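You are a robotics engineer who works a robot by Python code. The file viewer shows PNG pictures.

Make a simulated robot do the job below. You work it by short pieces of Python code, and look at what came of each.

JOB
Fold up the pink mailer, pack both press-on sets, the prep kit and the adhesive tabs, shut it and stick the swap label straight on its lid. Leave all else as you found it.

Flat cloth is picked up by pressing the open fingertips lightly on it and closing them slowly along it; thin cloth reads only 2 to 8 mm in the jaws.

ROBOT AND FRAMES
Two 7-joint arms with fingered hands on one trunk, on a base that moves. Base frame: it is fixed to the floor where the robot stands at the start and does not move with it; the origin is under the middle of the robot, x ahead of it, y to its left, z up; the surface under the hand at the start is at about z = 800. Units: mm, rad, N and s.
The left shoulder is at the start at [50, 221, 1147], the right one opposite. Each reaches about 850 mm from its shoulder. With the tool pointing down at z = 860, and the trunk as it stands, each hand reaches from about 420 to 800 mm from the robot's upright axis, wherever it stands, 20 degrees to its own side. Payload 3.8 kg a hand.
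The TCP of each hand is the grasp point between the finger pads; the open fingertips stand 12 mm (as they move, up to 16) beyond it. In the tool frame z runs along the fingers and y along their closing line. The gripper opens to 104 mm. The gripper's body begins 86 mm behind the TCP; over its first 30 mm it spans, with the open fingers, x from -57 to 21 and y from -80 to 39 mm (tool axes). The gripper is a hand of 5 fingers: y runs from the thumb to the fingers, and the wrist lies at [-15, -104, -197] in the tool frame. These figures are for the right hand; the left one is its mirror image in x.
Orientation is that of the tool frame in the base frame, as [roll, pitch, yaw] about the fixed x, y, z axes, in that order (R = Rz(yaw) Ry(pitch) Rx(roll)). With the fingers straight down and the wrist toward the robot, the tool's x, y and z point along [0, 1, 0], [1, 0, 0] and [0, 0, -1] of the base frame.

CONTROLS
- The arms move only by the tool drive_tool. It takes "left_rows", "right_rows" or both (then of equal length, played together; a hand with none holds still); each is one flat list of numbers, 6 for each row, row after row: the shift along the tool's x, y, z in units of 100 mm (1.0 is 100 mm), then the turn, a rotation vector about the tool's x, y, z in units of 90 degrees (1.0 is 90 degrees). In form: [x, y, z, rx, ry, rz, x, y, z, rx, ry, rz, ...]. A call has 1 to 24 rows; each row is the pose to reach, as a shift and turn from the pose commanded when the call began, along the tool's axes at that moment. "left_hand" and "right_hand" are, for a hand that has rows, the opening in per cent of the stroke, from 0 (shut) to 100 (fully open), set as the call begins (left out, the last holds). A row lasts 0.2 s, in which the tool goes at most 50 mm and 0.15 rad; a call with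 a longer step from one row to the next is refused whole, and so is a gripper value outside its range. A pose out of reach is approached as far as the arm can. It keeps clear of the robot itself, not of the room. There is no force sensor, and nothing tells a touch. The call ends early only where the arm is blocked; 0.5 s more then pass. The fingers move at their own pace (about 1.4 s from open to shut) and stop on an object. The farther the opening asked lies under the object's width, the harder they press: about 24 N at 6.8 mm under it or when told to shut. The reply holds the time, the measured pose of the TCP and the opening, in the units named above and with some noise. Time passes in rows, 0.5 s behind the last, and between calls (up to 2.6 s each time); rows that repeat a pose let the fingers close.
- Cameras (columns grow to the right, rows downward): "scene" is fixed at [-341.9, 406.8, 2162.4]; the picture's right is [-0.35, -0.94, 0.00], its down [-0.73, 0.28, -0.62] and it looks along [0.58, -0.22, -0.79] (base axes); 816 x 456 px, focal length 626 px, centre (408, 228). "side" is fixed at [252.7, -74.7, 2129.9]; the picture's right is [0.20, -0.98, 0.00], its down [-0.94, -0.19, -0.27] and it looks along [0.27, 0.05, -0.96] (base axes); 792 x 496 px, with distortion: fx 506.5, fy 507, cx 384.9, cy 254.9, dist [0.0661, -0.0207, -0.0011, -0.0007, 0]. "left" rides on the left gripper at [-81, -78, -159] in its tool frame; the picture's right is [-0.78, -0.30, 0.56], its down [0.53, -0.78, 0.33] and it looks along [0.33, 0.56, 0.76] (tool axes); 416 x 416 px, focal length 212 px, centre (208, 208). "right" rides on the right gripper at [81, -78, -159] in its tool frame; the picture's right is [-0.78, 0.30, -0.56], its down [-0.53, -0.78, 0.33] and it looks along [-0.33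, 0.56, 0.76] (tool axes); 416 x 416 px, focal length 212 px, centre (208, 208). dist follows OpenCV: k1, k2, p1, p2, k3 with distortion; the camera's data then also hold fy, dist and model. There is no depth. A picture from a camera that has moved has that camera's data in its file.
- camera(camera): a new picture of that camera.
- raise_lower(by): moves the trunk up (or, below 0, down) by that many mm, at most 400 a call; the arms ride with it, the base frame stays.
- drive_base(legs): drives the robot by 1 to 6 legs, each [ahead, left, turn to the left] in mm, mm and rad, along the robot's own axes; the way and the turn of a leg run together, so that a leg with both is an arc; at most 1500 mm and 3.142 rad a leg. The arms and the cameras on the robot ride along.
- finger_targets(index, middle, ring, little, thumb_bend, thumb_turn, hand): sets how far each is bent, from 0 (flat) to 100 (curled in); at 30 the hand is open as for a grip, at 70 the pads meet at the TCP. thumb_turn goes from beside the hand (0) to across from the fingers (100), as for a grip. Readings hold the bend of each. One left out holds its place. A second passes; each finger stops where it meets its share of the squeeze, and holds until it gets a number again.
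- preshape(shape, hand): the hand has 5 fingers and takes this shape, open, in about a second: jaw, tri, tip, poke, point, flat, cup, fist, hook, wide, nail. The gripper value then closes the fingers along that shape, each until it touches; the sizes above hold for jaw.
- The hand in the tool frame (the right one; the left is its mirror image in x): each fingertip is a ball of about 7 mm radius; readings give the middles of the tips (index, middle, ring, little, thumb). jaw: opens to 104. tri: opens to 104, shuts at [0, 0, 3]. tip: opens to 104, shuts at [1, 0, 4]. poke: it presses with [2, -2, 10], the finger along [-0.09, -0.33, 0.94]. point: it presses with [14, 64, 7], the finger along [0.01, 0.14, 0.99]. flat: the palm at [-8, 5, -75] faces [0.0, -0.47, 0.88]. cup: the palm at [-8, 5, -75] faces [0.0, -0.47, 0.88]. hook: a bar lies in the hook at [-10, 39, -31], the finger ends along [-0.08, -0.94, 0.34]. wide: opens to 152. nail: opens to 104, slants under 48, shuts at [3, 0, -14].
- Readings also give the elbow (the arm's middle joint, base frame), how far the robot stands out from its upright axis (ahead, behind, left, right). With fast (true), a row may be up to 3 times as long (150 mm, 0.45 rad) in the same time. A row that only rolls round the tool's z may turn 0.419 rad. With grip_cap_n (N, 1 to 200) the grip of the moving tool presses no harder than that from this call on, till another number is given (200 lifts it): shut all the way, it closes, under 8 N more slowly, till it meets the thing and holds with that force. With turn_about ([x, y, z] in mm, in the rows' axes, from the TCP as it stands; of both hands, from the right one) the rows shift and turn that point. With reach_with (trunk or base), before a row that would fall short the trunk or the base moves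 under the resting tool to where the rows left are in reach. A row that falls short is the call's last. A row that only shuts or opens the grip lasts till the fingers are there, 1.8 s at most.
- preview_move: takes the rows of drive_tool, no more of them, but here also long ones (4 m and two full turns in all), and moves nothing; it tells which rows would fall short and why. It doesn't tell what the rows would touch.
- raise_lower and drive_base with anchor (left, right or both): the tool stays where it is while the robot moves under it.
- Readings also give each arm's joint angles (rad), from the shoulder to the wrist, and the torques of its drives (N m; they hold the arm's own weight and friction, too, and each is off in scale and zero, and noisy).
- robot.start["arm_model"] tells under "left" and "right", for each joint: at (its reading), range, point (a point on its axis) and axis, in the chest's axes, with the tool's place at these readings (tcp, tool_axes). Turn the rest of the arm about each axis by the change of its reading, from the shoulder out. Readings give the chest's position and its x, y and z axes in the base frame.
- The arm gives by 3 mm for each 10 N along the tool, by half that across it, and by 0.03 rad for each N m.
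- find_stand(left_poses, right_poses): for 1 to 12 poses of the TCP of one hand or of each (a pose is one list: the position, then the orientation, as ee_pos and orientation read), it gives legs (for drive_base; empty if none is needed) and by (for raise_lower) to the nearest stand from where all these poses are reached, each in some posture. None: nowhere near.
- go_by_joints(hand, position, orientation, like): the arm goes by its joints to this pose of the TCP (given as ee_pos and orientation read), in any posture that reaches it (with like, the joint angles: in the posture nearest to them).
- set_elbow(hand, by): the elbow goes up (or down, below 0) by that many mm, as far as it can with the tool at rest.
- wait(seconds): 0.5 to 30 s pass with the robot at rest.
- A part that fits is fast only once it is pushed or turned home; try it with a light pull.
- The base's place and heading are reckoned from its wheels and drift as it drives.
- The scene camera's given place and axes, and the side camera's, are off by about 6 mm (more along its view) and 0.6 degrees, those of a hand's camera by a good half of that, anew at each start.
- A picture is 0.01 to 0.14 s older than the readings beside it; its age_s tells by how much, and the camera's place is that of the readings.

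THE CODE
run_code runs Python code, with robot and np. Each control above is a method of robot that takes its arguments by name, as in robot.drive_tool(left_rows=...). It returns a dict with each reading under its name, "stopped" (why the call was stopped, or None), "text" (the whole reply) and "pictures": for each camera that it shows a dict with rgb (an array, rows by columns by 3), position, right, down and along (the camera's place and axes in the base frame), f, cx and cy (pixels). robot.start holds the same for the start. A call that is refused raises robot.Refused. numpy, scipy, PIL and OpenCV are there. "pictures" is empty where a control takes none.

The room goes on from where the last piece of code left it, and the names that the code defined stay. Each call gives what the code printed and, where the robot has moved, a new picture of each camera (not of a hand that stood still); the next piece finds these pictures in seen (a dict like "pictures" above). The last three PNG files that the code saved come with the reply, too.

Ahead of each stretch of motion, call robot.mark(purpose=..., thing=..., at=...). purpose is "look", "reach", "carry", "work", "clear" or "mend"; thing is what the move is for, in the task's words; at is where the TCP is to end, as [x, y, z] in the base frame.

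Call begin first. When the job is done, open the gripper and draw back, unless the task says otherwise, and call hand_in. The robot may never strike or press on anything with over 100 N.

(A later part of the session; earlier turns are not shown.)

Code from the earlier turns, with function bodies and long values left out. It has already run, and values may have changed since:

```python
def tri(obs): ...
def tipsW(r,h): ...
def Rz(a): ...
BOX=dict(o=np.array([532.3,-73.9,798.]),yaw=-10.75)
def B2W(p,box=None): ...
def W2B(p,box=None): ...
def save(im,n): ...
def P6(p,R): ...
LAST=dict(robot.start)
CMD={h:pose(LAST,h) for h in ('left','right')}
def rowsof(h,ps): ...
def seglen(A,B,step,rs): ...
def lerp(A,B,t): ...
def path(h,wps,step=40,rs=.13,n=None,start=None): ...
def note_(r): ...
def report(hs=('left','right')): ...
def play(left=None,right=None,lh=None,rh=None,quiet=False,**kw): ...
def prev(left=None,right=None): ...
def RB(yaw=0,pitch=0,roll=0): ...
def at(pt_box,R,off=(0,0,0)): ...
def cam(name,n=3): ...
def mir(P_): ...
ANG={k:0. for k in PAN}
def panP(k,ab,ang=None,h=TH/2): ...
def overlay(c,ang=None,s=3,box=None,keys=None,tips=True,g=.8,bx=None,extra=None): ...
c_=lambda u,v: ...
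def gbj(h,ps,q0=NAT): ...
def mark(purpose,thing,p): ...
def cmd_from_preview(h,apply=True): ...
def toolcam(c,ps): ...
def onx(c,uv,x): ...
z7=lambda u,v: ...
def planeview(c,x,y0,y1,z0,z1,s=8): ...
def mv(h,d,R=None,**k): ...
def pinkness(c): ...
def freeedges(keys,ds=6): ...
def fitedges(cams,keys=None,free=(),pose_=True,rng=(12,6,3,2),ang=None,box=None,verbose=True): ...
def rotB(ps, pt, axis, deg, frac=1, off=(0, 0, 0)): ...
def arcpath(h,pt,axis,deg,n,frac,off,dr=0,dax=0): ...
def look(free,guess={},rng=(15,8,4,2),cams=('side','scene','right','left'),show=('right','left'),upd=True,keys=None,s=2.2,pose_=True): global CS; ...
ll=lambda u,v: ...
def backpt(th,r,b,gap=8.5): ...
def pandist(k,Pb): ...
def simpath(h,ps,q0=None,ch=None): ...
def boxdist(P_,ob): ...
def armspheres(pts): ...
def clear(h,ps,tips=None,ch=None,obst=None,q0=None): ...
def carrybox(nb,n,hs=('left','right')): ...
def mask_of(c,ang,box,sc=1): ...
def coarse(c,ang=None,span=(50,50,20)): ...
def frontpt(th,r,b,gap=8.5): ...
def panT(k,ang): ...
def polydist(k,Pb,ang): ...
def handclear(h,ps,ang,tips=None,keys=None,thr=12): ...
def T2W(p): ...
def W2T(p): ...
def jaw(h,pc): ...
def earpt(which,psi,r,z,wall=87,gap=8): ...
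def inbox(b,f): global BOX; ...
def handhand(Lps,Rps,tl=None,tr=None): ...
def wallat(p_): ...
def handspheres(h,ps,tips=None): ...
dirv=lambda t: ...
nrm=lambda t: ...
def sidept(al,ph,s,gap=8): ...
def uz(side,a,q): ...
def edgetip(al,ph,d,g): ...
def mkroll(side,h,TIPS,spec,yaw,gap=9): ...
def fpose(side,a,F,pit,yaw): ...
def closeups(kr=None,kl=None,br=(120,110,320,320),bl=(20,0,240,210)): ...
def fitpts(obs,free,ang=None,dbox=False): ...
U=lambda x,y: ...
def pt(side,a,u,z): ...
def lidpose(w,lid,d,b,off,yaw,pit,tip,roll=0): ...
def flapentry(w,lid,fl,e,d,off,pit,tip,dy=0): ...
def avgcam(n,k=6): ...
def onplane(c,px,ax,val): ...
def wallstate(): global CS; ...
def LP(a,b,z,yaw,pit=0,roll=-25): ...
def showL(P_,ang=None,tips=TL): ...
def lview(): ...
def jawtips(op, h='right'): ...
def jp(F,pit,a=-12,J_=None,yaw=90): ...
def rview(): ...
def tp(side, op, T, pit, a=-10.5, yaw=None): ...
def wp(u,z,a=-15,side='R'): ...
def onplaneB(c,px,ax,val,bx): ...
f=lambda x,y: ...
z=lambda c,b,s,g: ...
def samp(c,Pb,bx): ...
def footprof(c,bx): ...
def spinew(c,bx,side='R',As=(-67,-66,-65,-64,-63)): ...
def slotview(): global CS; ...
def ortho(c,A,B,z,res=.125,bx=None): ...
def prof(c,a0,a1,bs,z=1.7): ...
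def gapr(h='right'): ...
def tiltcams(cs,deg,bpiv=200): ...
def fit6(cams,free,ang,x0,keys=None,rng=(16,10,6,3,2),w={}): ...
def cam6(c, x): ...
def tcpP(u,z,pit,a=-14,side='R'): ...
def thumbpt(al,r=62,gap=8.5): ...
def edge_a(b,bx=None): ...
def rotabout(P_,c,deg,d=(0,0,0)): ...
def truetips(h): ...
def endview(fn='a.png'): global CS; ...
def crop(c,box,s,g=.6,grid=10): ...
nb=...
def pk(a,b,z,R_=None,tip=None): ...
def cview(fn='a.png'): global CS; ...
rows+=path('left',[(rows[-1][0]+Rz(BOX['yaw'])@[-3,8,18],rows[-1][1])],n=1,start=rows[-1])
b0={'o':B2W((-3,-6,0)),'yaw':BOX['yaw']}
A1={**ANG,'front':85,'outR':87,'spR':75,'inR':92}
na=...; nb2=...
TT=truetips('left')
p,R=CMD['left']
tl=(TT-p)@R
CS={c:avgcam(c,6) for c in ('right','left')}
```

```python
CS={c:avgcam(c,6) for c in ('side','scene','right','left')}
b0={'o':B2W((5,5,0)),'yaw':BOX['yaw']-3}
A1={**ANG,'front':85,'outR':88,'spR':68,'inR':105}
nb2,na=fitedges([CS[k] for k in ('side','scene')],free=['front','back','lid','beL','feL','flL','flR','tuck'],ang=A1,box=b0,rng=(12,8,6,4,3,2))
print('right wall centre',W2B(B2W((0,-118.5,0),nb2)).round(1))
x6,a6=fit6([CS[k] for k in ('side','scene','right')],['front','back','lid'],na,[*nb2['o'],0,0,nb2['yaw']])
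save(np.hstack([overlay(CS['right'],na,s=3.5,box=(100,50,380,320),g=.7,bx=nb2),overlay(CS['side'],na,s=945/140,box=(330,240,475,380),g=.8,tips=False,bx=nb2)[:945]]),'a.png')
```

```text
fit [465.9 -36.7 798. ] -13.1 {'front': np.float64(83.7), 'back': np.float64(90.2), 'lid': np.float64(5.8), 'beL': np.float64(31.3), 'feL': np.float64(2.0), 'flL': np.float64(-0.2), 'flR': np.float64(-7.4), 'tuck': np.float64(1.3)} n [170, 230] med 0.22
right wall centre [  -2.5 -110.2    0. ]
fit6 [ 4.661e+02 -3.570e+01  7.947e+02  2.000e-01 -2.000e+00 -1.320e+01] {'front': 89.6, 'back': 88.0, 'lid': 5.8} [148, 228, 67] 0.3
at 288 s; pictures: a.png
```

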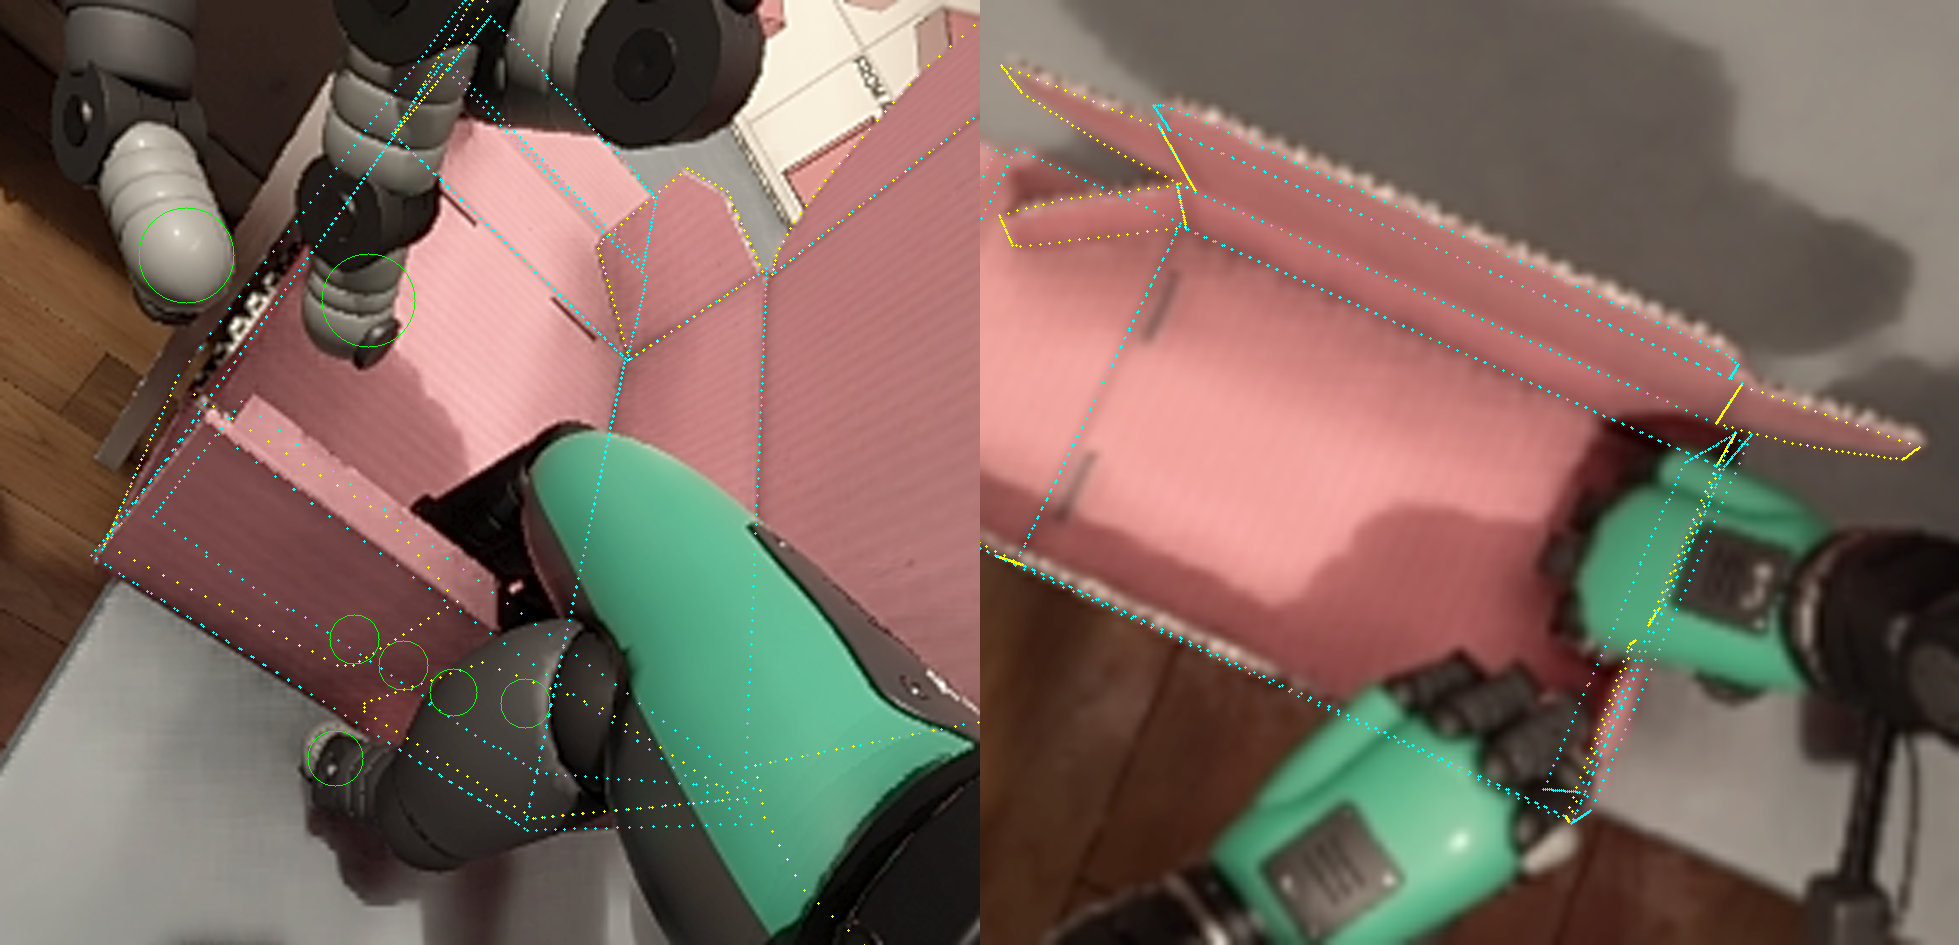

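```python
BOX.update(nb2); BOX['o']=B2W((0,-1,0)); ANG.update(na); ANG['front']=87
note_(robot.finger_targets(thumb_bend=38,thumb_turn=100,hand='left'))
TT=truetips('left'); p,R=CMD['left']; tl=(TT-p)@R; print(tl.round(1).tolist(),LAST['left_fingertips'])
POKE=(tl+np.array(LAST['left_fingertips']))/2
RP=RB(-33,45,0)
P_=pk(-60,-111.5,84); print(W2B(P_[0]+POKE@RP.T).round(1).tolist(),handhand([P_],[CMD['right']],tl=POKE))
report()
```

```text
[[-3.0, -1.7, 1.6], [8.7, -2.5, -47.3], [25.7, -6.3, -55.4], [38.5, -8.8, -60.7], [0.9, -49.9, 2.9]] [[-2.8, -2.4, 1.9], [9.4, -3.6, -47.7], [25.5, -7.1, -55.1], [38.4, -9.0, -61.5], [0.5, -50.3, 3.3]]
[[-60.0, -111.5, 84.0], [-83.4, -82.1, 118.1], [-81.1, -63.9, 121.0], [-78.9, -50.0, 123.6], [-85.8, -90.5, 49.1]] 28
left box [ -64.8 -106.8  110.1] err(box ax) [1.1 1.2 0.8] rot [-0.1  0.2  0.2] open 32.1 q [ 0.4   0.48 -1.11  2.27 -0.38 -0.69  0.81] tq [6.66, -0.84, 1.56, 7.82, -0.59, 0.7, 0.33]
   tips box [[-66.5, -109.0, 107.1], [-90.9, -79.9, 141.3], [-89.1, -62.1, 144.0], [-87.4, -48.0, 147.1], [-93.0, -89.2, 72.2]] bend [71.0, 93.0, 95.0, 96.0, 41.0, 99.0]
right box [  -2.8 -118.6   18.1] err(box ax) [-0.3  0.3  3.1] rot [ 0.3 -0.1  0.2] open 17.1 q [ 0.5   0.8  -0.48  1.92  1.34 -1.33 -0.78] tq [7.8, 5.01, 5.97, 2.97, 0.02, 0.14, -0.13]
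   tips box [[-9.4, -102.4, 12.4], [7.5, -101.9, 14.4], [23.4, -101.8, 17.5], [38.8, -99.1, 30.0], [-1.7, -134.9, 14.5]] bend [62.0, 63.0, 64.0, 64.0, 63.0, 100.0]
at 289 s; pictures: scene, left, side
```

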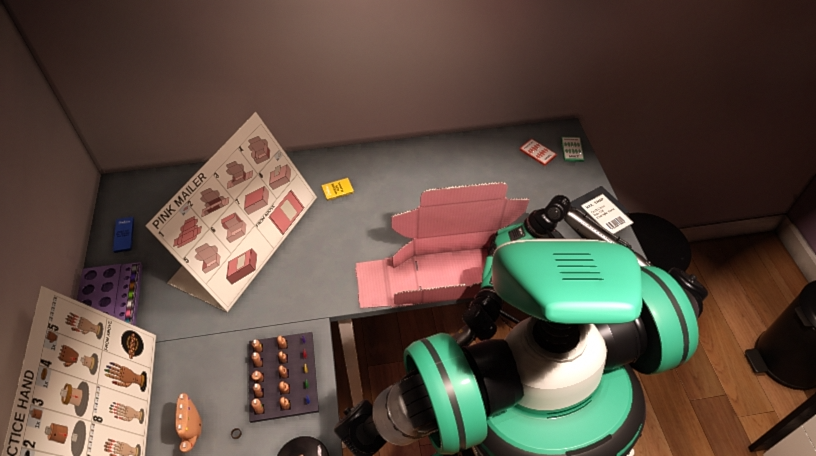

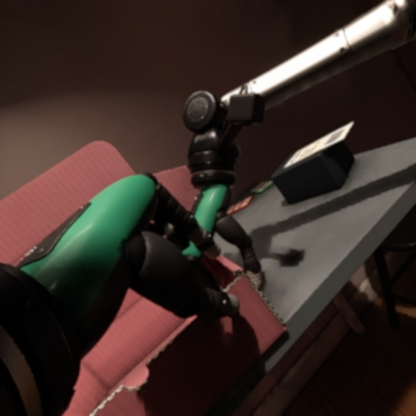

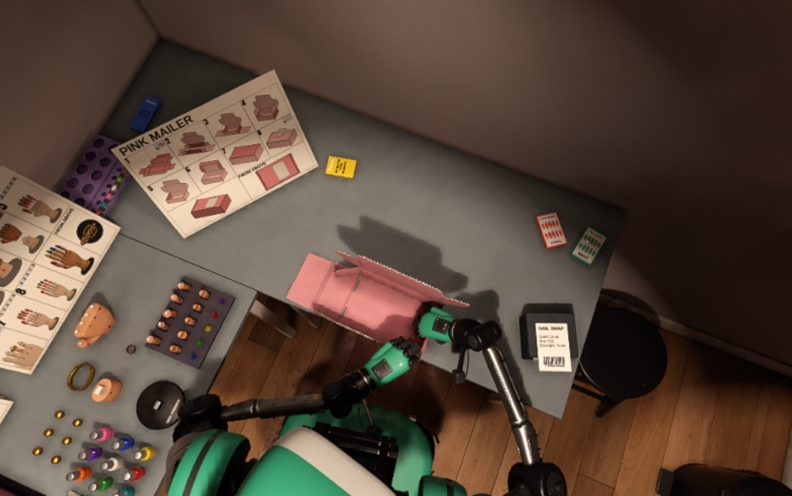

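```python
mark('work','front wall and top of the right wall of the mailer',B2W((-58,-108,84)))
play(left=path('left',[pk(-63,-110.5,92),pk(-55.5,-111,90)],step=7),quiet=True); report()
def cv2_(fn='a.png',lb=(195,220,255,280),rb=(140,135,220,215)):
    global CS
    CS={c:avgcam(c,6) for c in ('right','left')}
    save(np.hstack([crop(CS['right'],rb,960/(rb[3]-rb[1])),crop(CS['left'],lb,960/(lb[3]-lb[1]))]),fn)
cv2_()
```

```text
["left joints allow a turn about the tool's z of: [2.793, -0.698]"]
left box [ -54.5 -108.5   93. ] err(box ax) [-0.8  0.2  0.3] rot [-0.1  0.1  0.1] open 32.7 q [ 0.42  0.49 -1.1   2.2  -0.36 -0.61  0.82] tq [6.81, -0.99, 2.33, 6.61, -0.7, 0.57, 0.26]
   tips box [[-56.4, -110.7, 90.0], [-79.8, -80.8, 124.1], [-77.6, -63.1, 126.9], [-75.5, -49.1, 130.0], [-82.6, -92.3, 54.8]] bend [71.0, 93.0, 95.0, 96.0, 40.0, 99.0]
right box [  -0.6 -117.7   16.8] err(box ax) [1.8 1.2 1.8] rot [ 0.2 -0.   0.2] open 18.5 q [ 0.5   0.79 -0.48  1.92  1.34 -1.33 -0.78] tq [7.8, 5.32, 6.23, 3.67, 0.29, 0.14, -0.12]
   tips box [[-7.6, -102.6, 13.6], [10.3, -102.1, 13.7], [25.6, -101.0, 16.2], [41.0, -98.3, 28.7], [0.4, -134.1, 13.2]] bend [64.0, 64.0, 64.0, 64.0, 63.0, 100.0]
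at 291 s; pictures: scene, left, side, a.png
```

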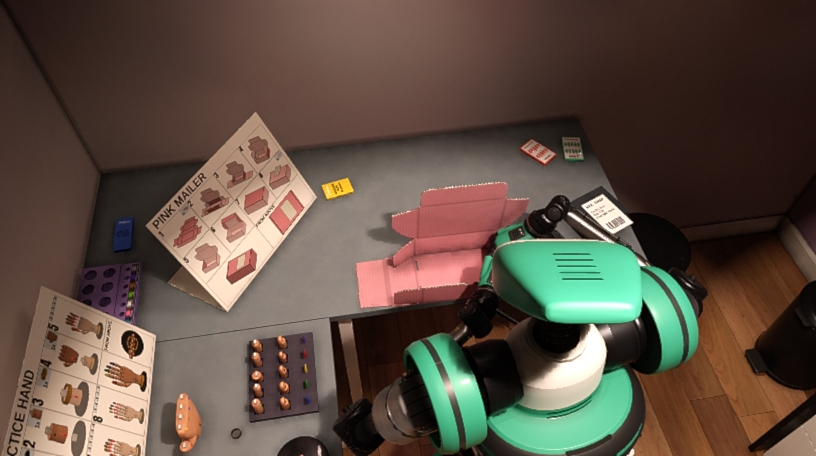

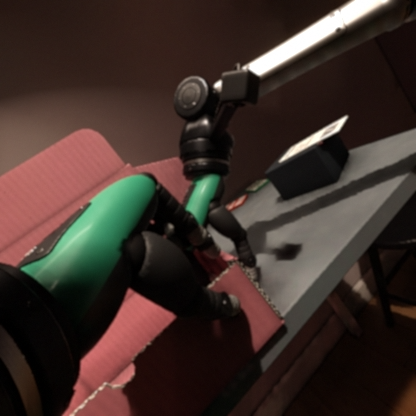

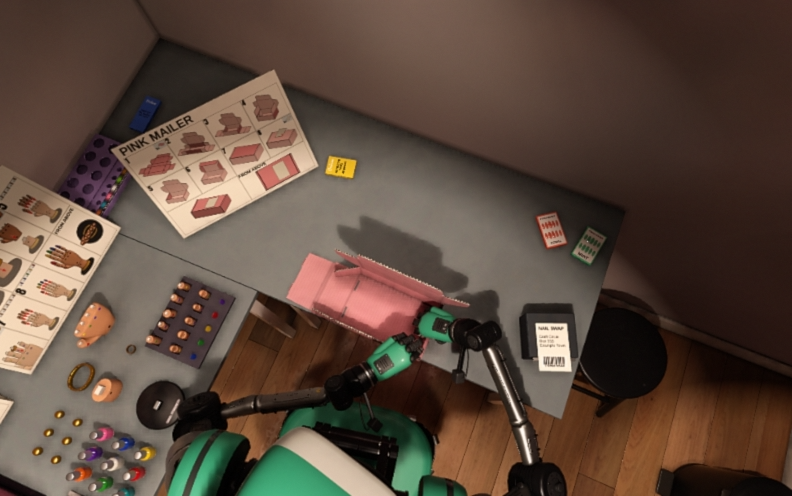

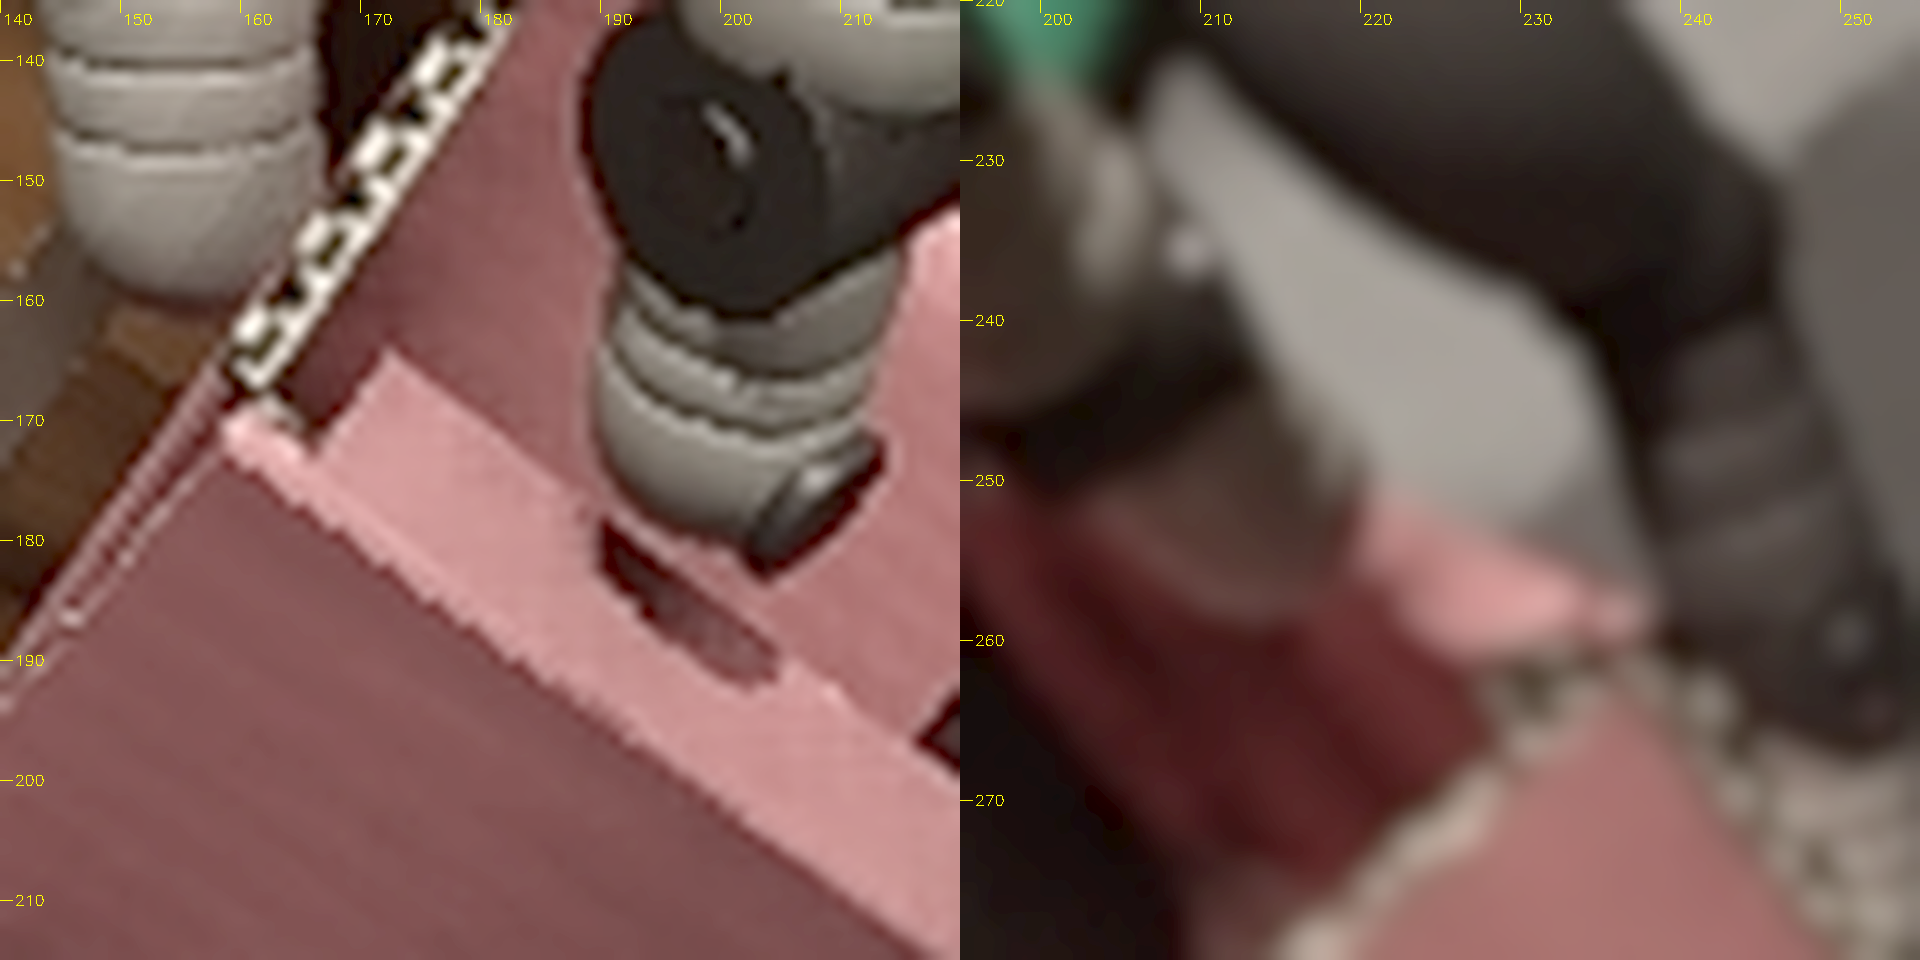

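```python
rows=mv('left',(0.5,-2.3,-2),n=1); rows+=path('left',[(rows[-1][0]-[0,0,12.5],rows[-1][1])],n=4,start=rows[-1])
play(left=rows,quiet=True); report(); gapr()
cv2_(lb=(195,215,255,275))
```

```text
["left joints allow a turn about the tool's z of: [2.793, -0.698]"]
left box [ -54.4 -110.7   84.3] err(box ax) [-1.1  0.2  6.1] rot [-0.6 -0.4 -0.1] open 35.5 q [ 0.39  0.48 -1.09  2.17 -0.4  -0.57  0.83] tq [3.07, 2.07, -1.11, 2.69, 0.08, -0.84, 0.13]
   tips box [[-53.4, -114.1, 82.9], [-80.0, -82.8, 115.0], [-77.7, -65.1, 117.6], [-75.6, -51.0, 120.7], [-81.9, -91.5, 46.7]] bend [70.0, 93.0, 95.0, 96.0, 41.0, 99.0]
right box [  -1.8 -117.1   16.5] err(box ax) [0.7 1.8 1.5] rot [ 0.  -0.2  0. ] open 17.9 q [ 0.5   0.79 -0.48  1.91  1.34 -1.33 -0.78] tq [7.59, 5.02, 5.29, 3.71, 0.59, -0.23, -0.04]
   tips box [[-8.7, -101.9, 13.2], [9.2, -100.6, 12.8], [24.5, -100.4, 15.9], [39.8, -97.8, 28.5], [-0.8, -133.5, 13.0]] bend [64.0, 63.0, 64.0, 64.0, 63.0, 100.0]
gaps [17.4 18.1 17.8] open 17.9
at 292 s; pictures: scene, left, side, a.png
```

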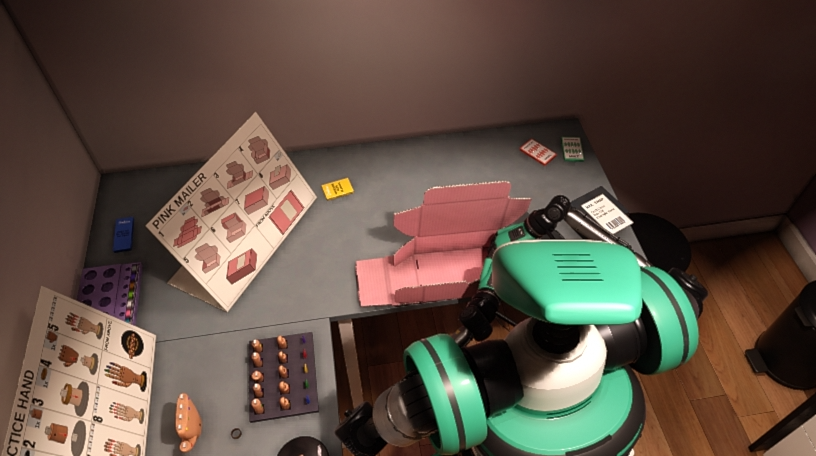

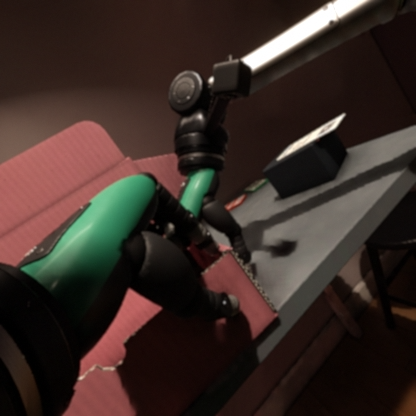

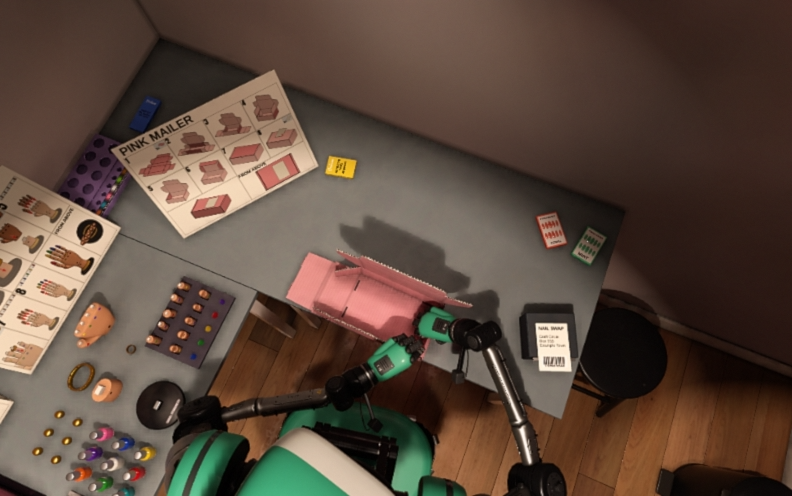

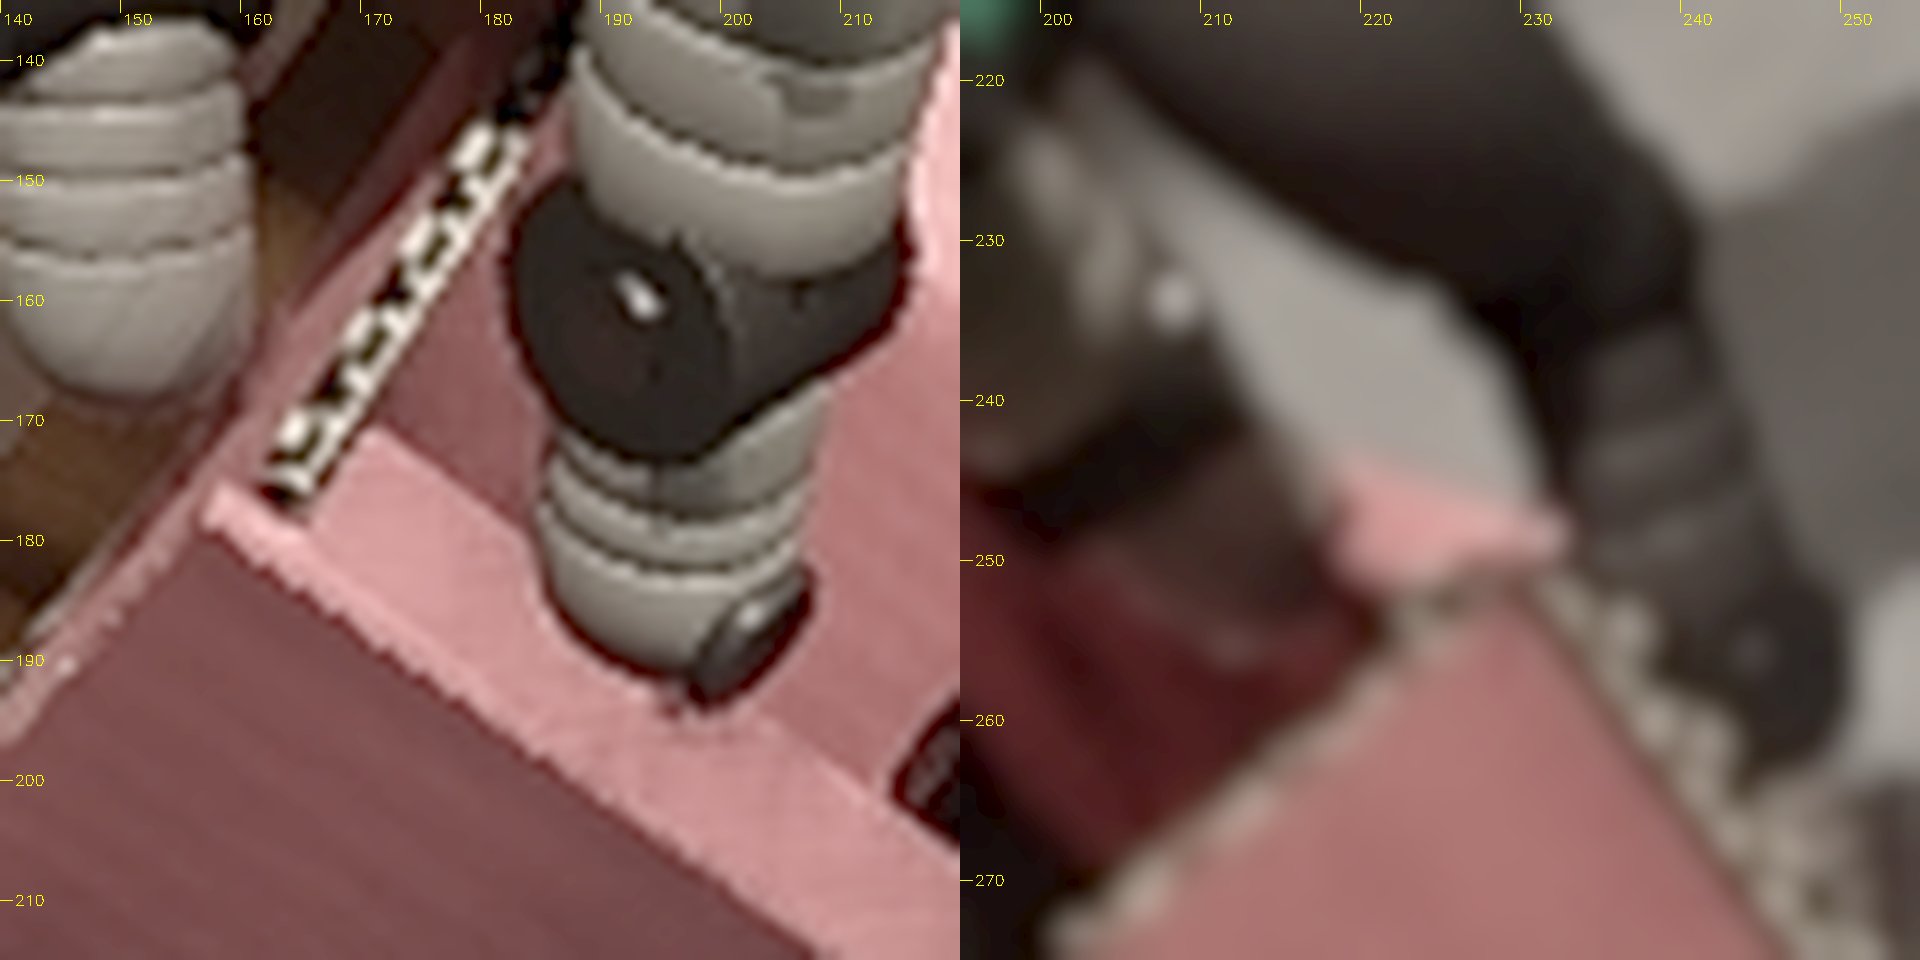

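```python
CS={c:avgcam(c,6) for c in ('side','scene','right','left')}
A1={**ANG,'front':90,'outR':89,'spR':80,'inR':97}
nb2,na=fitedges([CS[k] for k in ('side','scene')],free=['front','back','lid','beL','feL','flL','flR','tuck'],ang=A1,rng=(10,8,6,4,3,2))
print('right wall centre',W2B(B2W((0,-118.5,0),nb2)).round(1),'edge',[round(float(edge_a(b,nb2)),1) for b in (-118,0,118,220)])
x6,a6=fit6([CS[k] for k in ('side','scene')],['front','back','lid'],na,[*nb2['o'],0,0,nb2['yaw']])
print(W2B(tipsW(LAST,'right'),nb2).round(1).tolist())
save(np.hstack([overlay(CS['right'],na,s=3.5,box=(100,50,380,320),g=.7,bx=nb2),overlay(CS['left'],na,s=3.5,box=(50,146,330,416),g=.6,bx=nb2)]),'a.png')
save(overlay(CS['scene'],na,s=8,box=(345,175,545,320),g=.8,tips=False,bx=nb2),'b.png')
```

```text
fit [463.4 -43.2 798. ] -13.53 {'front': np.float64(91.3), 'back': np.float64(87.4), 'lid': np.float64(8.4), 'beL': np.float64(33.2), 'feL': np.float64(-4.9), 'flL': np.float64(2.2), 'flR': np.float64(-8.5), 'tuck': np.float64(2.0)} n [180, 178] med 0.32
right wall centre [  -1.8 -124.4    0. ] edge [-64.0, -69.7, -75.4, -80.4]
fit6 [465.8 -36.7 798.7   2.1  -1.9 -13. ] {'front': 93.4, 'back': 87.5, 'lid': 6.3} [187, 221] 0.3
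[[-7.0, -96.0, 13.2], [10.8, -94.6, 12.8], [26.1, -94.3, 15.9], [41.5, -91.5, 28.5], [1.1, -127.5, 13.0]]
at 292 s; pictures: a.png, b.png
```

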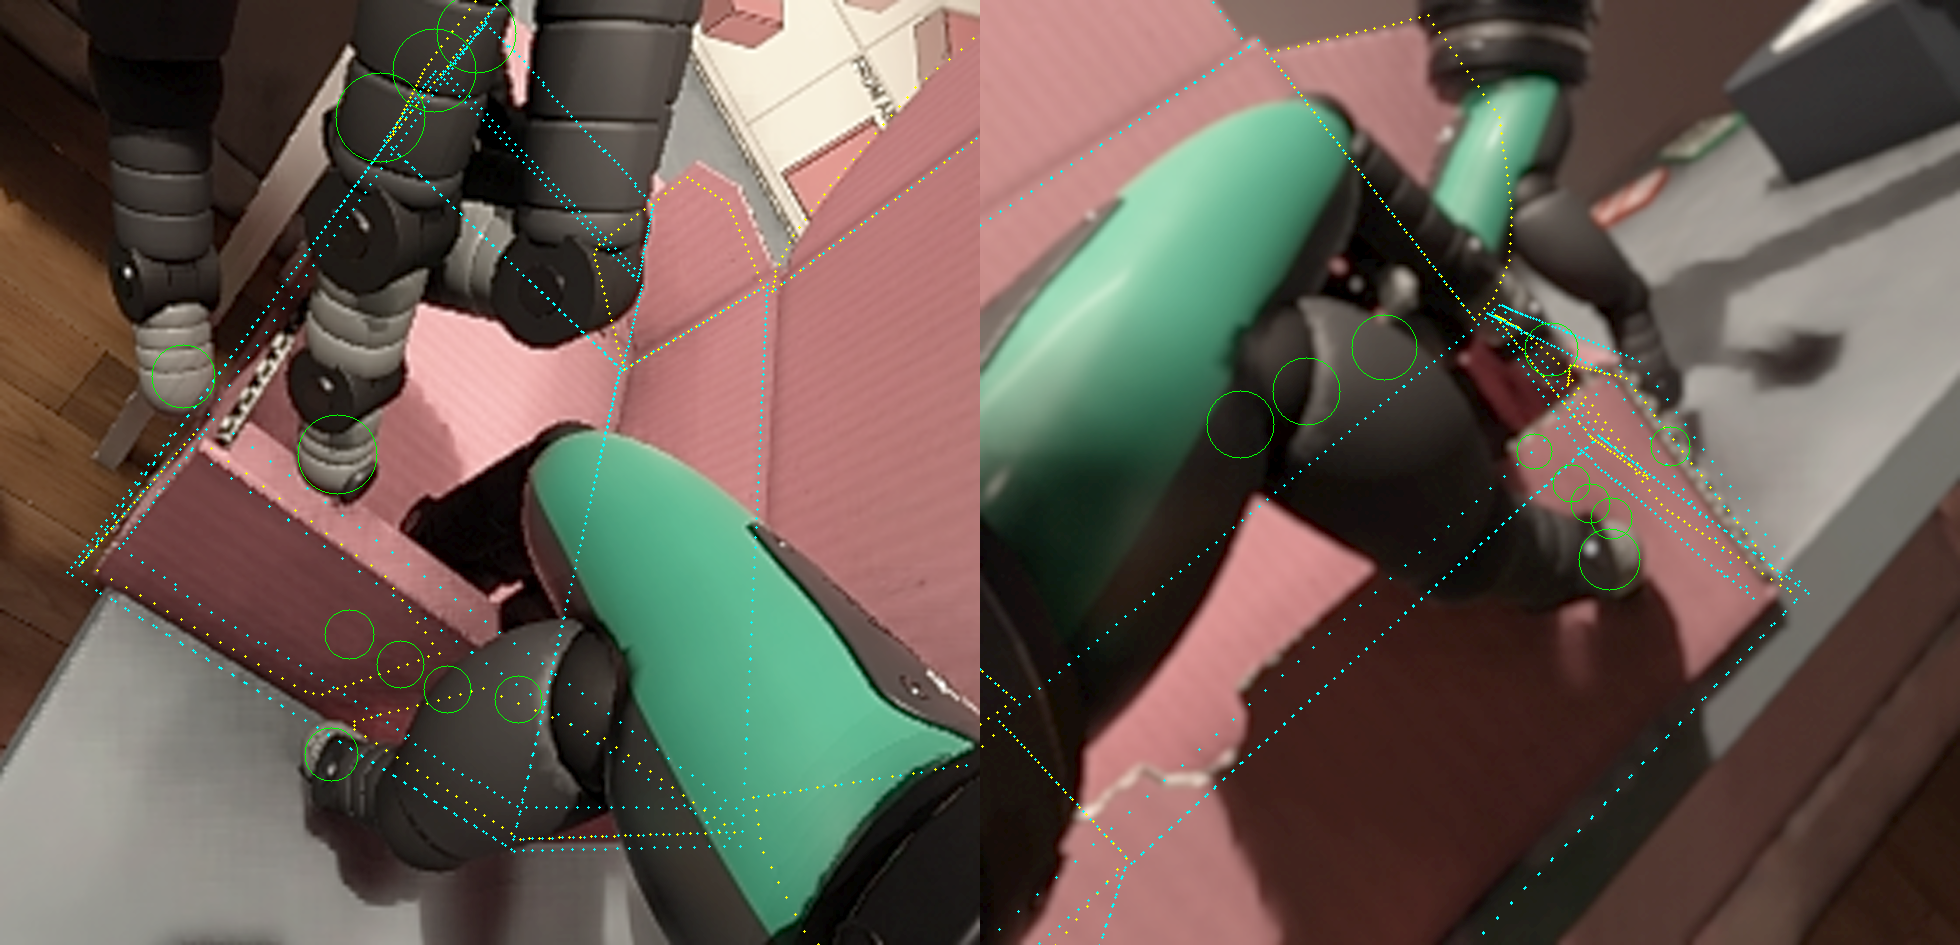

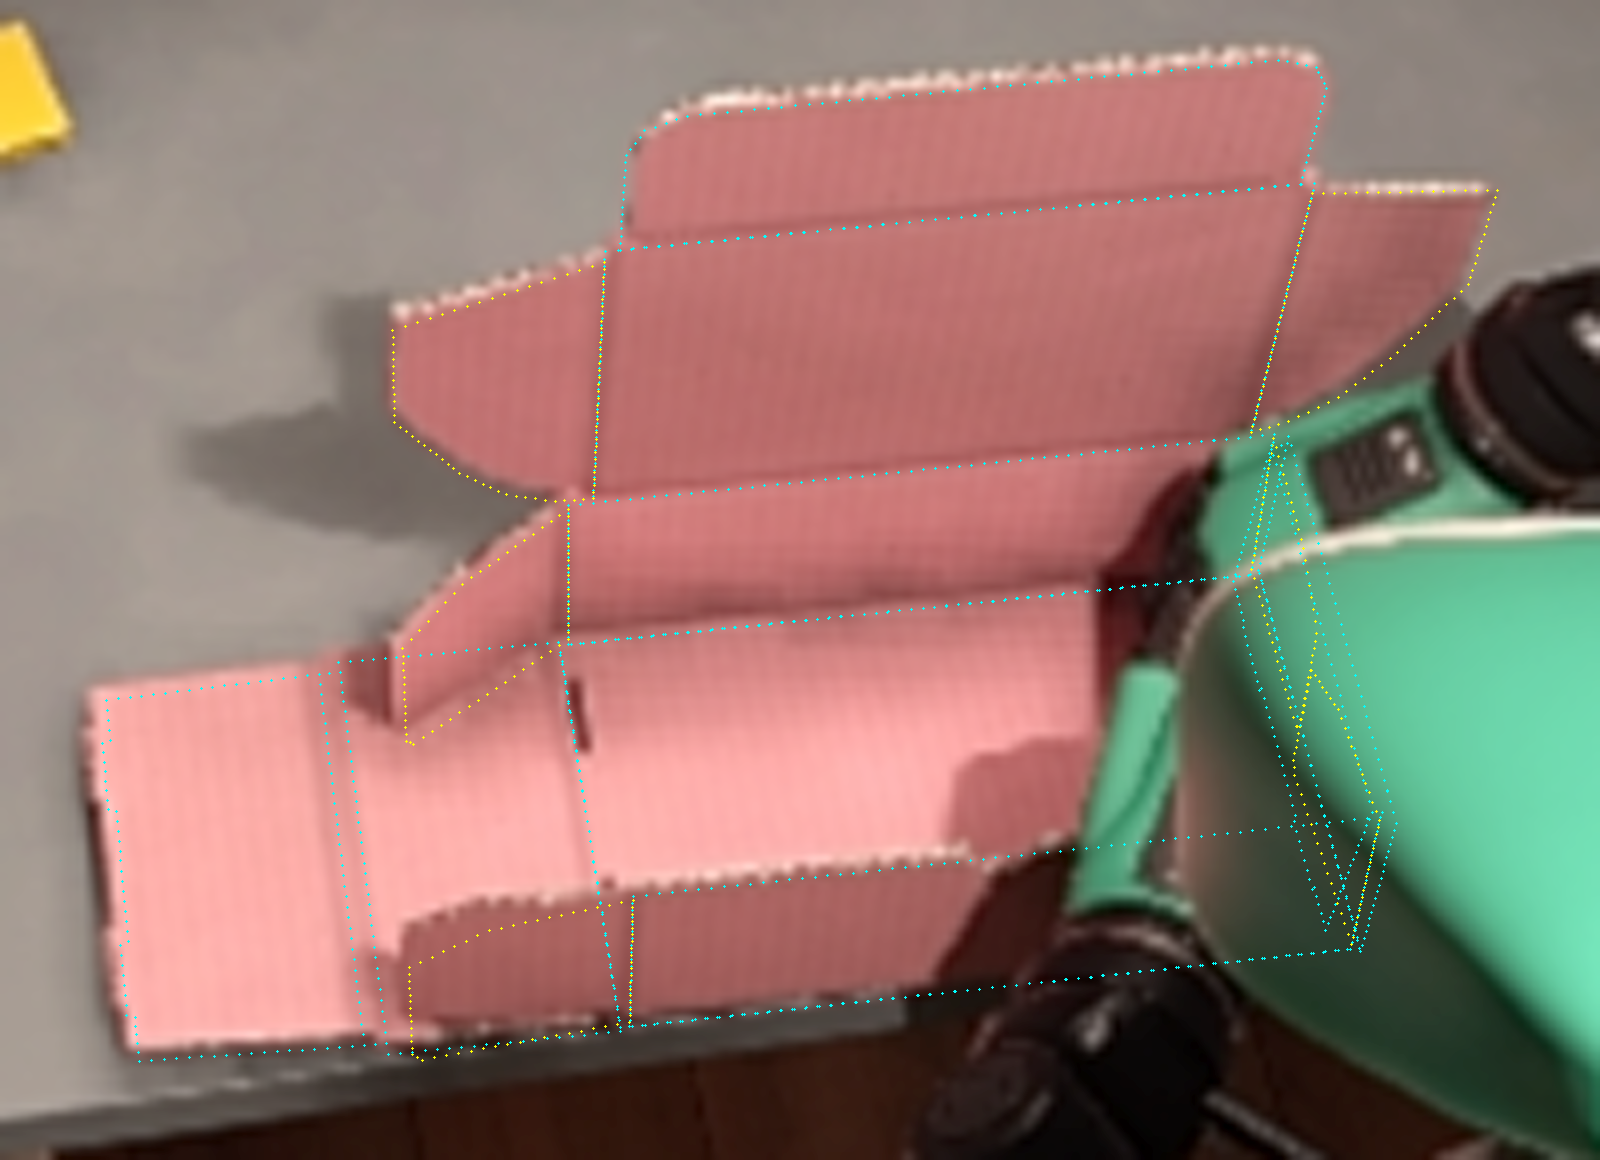

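```python
play(left=mv('left',(0,2.5,-3.5),n=2),quiet=True); report(); gapr()
cv2_(lb=(205,232,245,272))
CS.update({c:avgcam(c,4) for c in ('side','scene')})
x6,a6=fit6([CS[k] for k in ('side','scene')],['front','back','lid'],na,[*BOX['o'],1,0,BOX['yaw']])
```

```text
["left joints allow a turn about the tool's z of: [2.793, -0.698]"]
left box [ -55.3 -109.7   83.4] err(box ax) [-2.  -1.2  8.7] rot [-0.8 -0.6 -0.1] open 37.5 q [ 0.38  0.48 -1.09  2.17 -0.41 -0.56  0.83] tq [3.27, 2.95, -0.48, 0.95, 0.37, -1.46, 0.03]
   tips box [[-52.3, -113.8, 82.5], [-80.9, -81.7, 113.9], [-78.7, -64.0, 116.5], [-76.6, -49.9, 119.5], [-82.7, -90.6, 45.6]] bend [70.0, 93.0, 95.0, 96.0, 41.0, 99.0]
right box [  -2.9 -117.4   18. ] err(box ax) [-0.4  1.5  3. ] rot [ 0.  -0.3  0.3] open 17.3 q [ 0.5   0.8  -0.48  1.92  1.34 -1.33 -0.78] tq [7.88, 5.42, 5.81, 3.65, 0.5, 0.01, -0.06]
   tips box [[-9.8, -102.3, 14.7], [8.1, -100.9, 14.3], [23.4, -100.7, 17.5], [38.7, -97.9, 30.0], [-1.8, -133.8, 14.5]] bend [64.0, 63.0, 64.0, 64.0, 63.0, 100.0]
gaps [17.4 18.1 17.8] open 17.3
fit6 [465.4 -37.  798.4   1.9  -1.6 -13. ] {'front': 92.9, 'back': 87.2, 'lid': 6.9} [186, 218] 0.3
at 293 s; pictures: scene, side, a.png
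```

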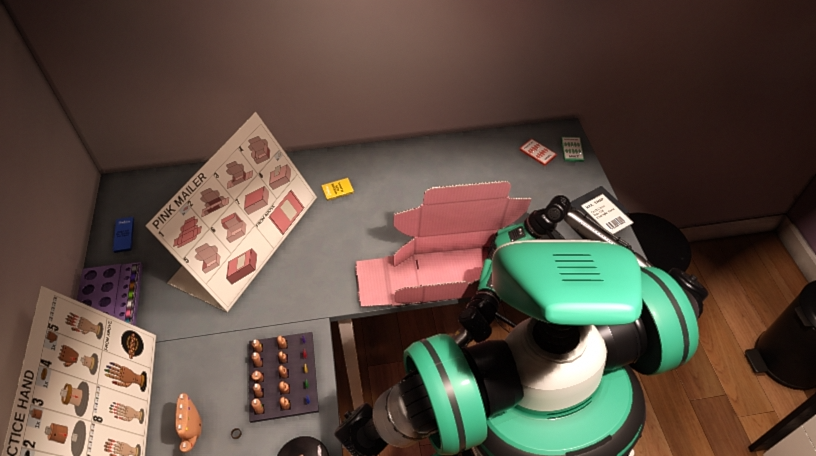

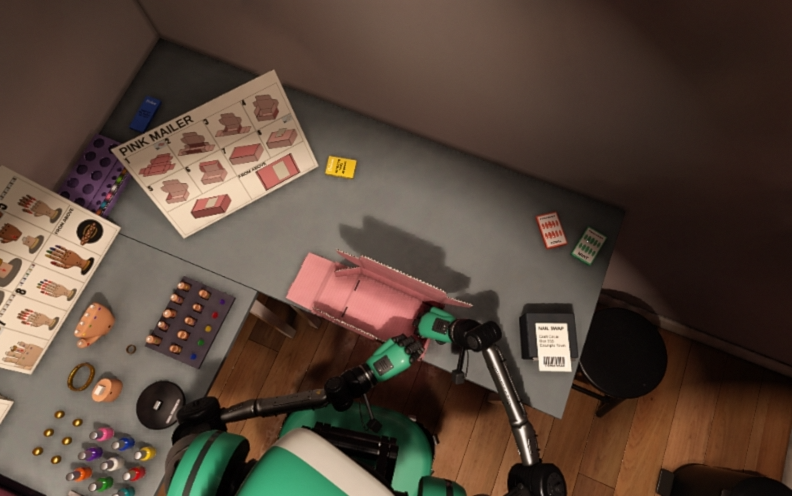

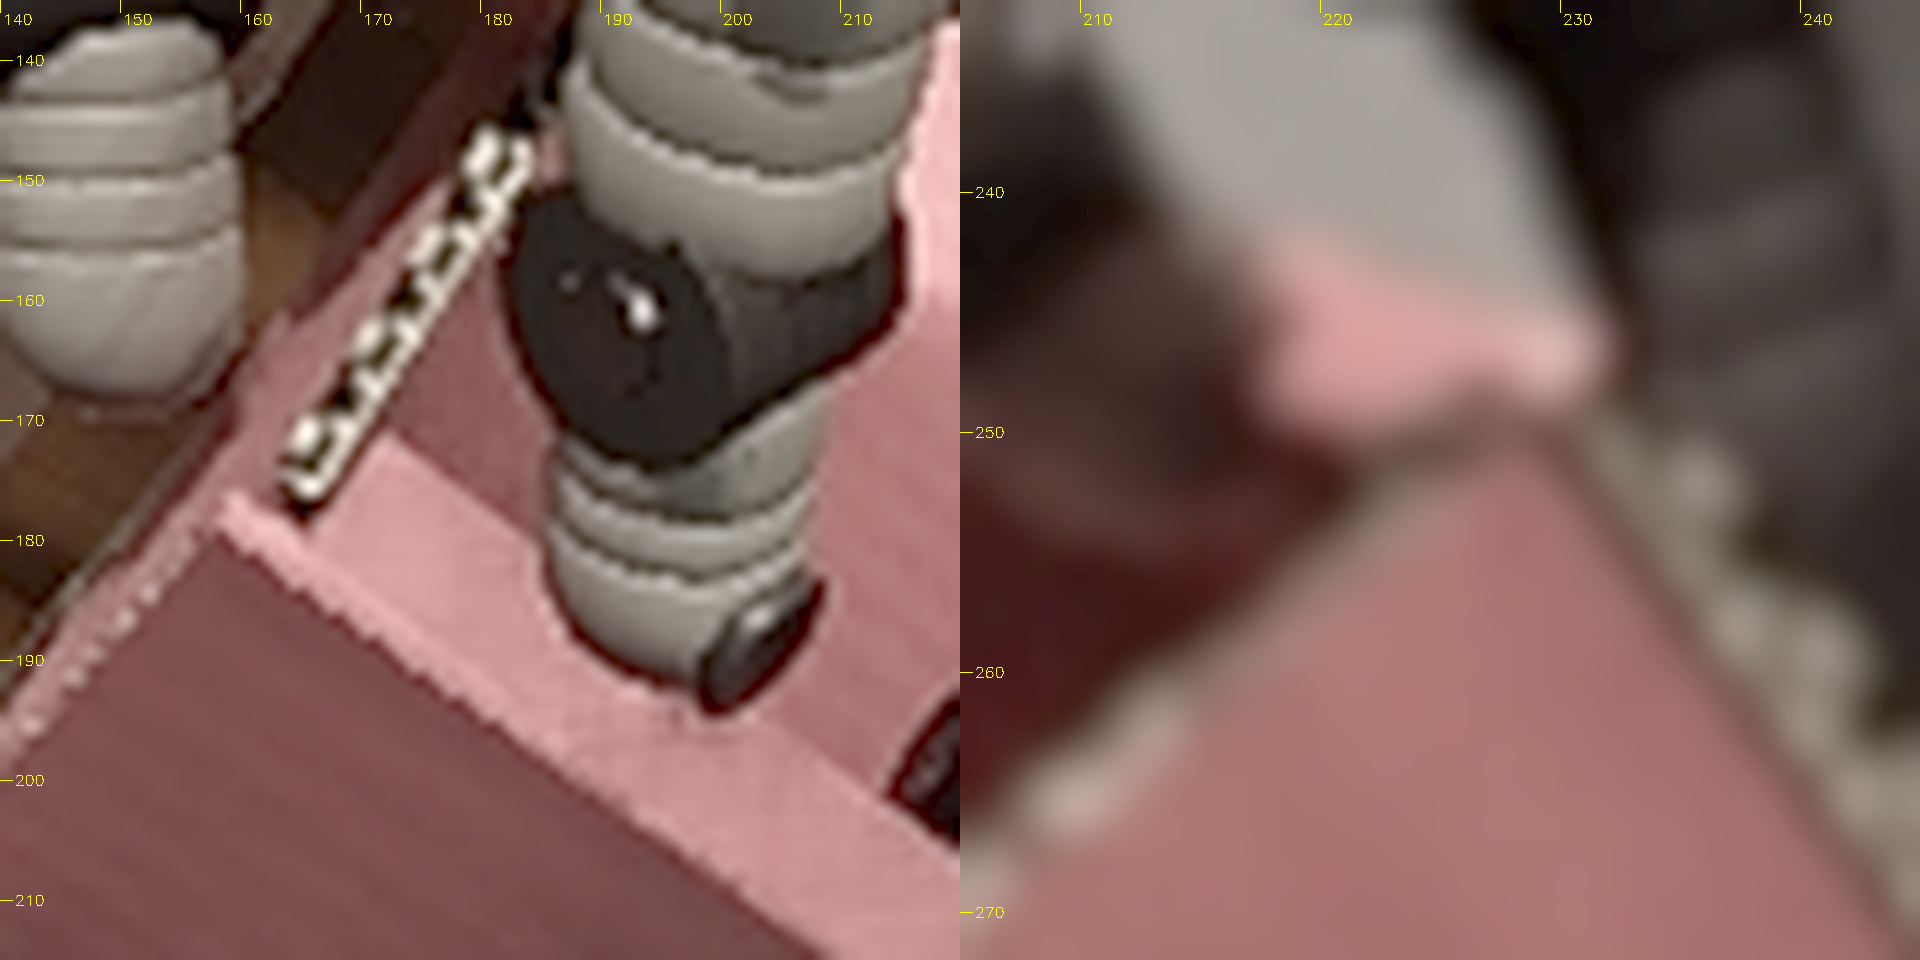

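```python
mark('work','right inner wall of the mailer (into its slots)',B2W((-3,-115,18)))
play(right=mv('right',(0,3.2,3),n=2),rh=8.6,quiet=True); gapr()
play(right=[CMD['right']]*2,rh=6.5,quiet=True); report(); gapr()
cv2_(lb=(205,232,245,272))
CS.update({c:avgcam(c,4) for c in ('side','scene')})
x6,a6=fit6([CS[k] for k in ('side','scene')],['front','back','lid'],na,[*BOX['o'],1,0,BOX['yaw']])
```

```text
["right joints allow a turn about the tool's z of: [1.571, -2.618]"]
gaps [10.9 10.1  9.9] open 13.5
["right joints allow a turn about the tool's z of: [1.571, -2.618]"]
left box [ -55.3 -109.9   83.5] err(box ax) [-2.1 -1.5  8.8] rot [-0.8 -0.6 -0.2] open 37.5 q [ 0.38  0.48 -1.09  2.17 -0.41 -0.56  0.83] tq [2.81, 2.98, -1.58, 1.47, 0.18, -1.49, 0.08]
   tips box [[-52.4, -114.0, 82.6], [-81.0, -81.8, 114.0], [-78.6, -64.1, 116.6], [-76.5, -50.1, 119.6], [-82.6, -90.7, 45.7]] bend [69.0, 93.0, 95.0, 96.0, 41.0, 99.0]
right box [  -2.1 -115.1   17. ] err(box ax) [ 0.4  0.6 -1. ] rot [-0.  -0.   0.3] open 12.0 q [ 0.51  0.79 -0.49  1.91  1.34 -1.34 -0.78] tq [10.29, 3.58, 7.7, 5.37, 1.13, 1.07, -0.04]
   tips box [[-8.3, -105.4, 13.6], [8.7, -103.6, 13.1], [25.7, -104.0, 17.7], [39.9, -105.0, 29.2], [-3.4, -127.3, 14.8]] bend [69.0, 68.0, 68.0, 70.0, 65.0, 100.0]
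gaps [7.6 8.8 7.8] open 12.0
fit6 [464.7 -36.3 800.4   2.6  -1.1 -12.7] {'front': 92.4, 'back': 87.2, 'lid': 7.3} [178, 222] 0.32
at 295 s; pictures: scene, right, side, a.png
```

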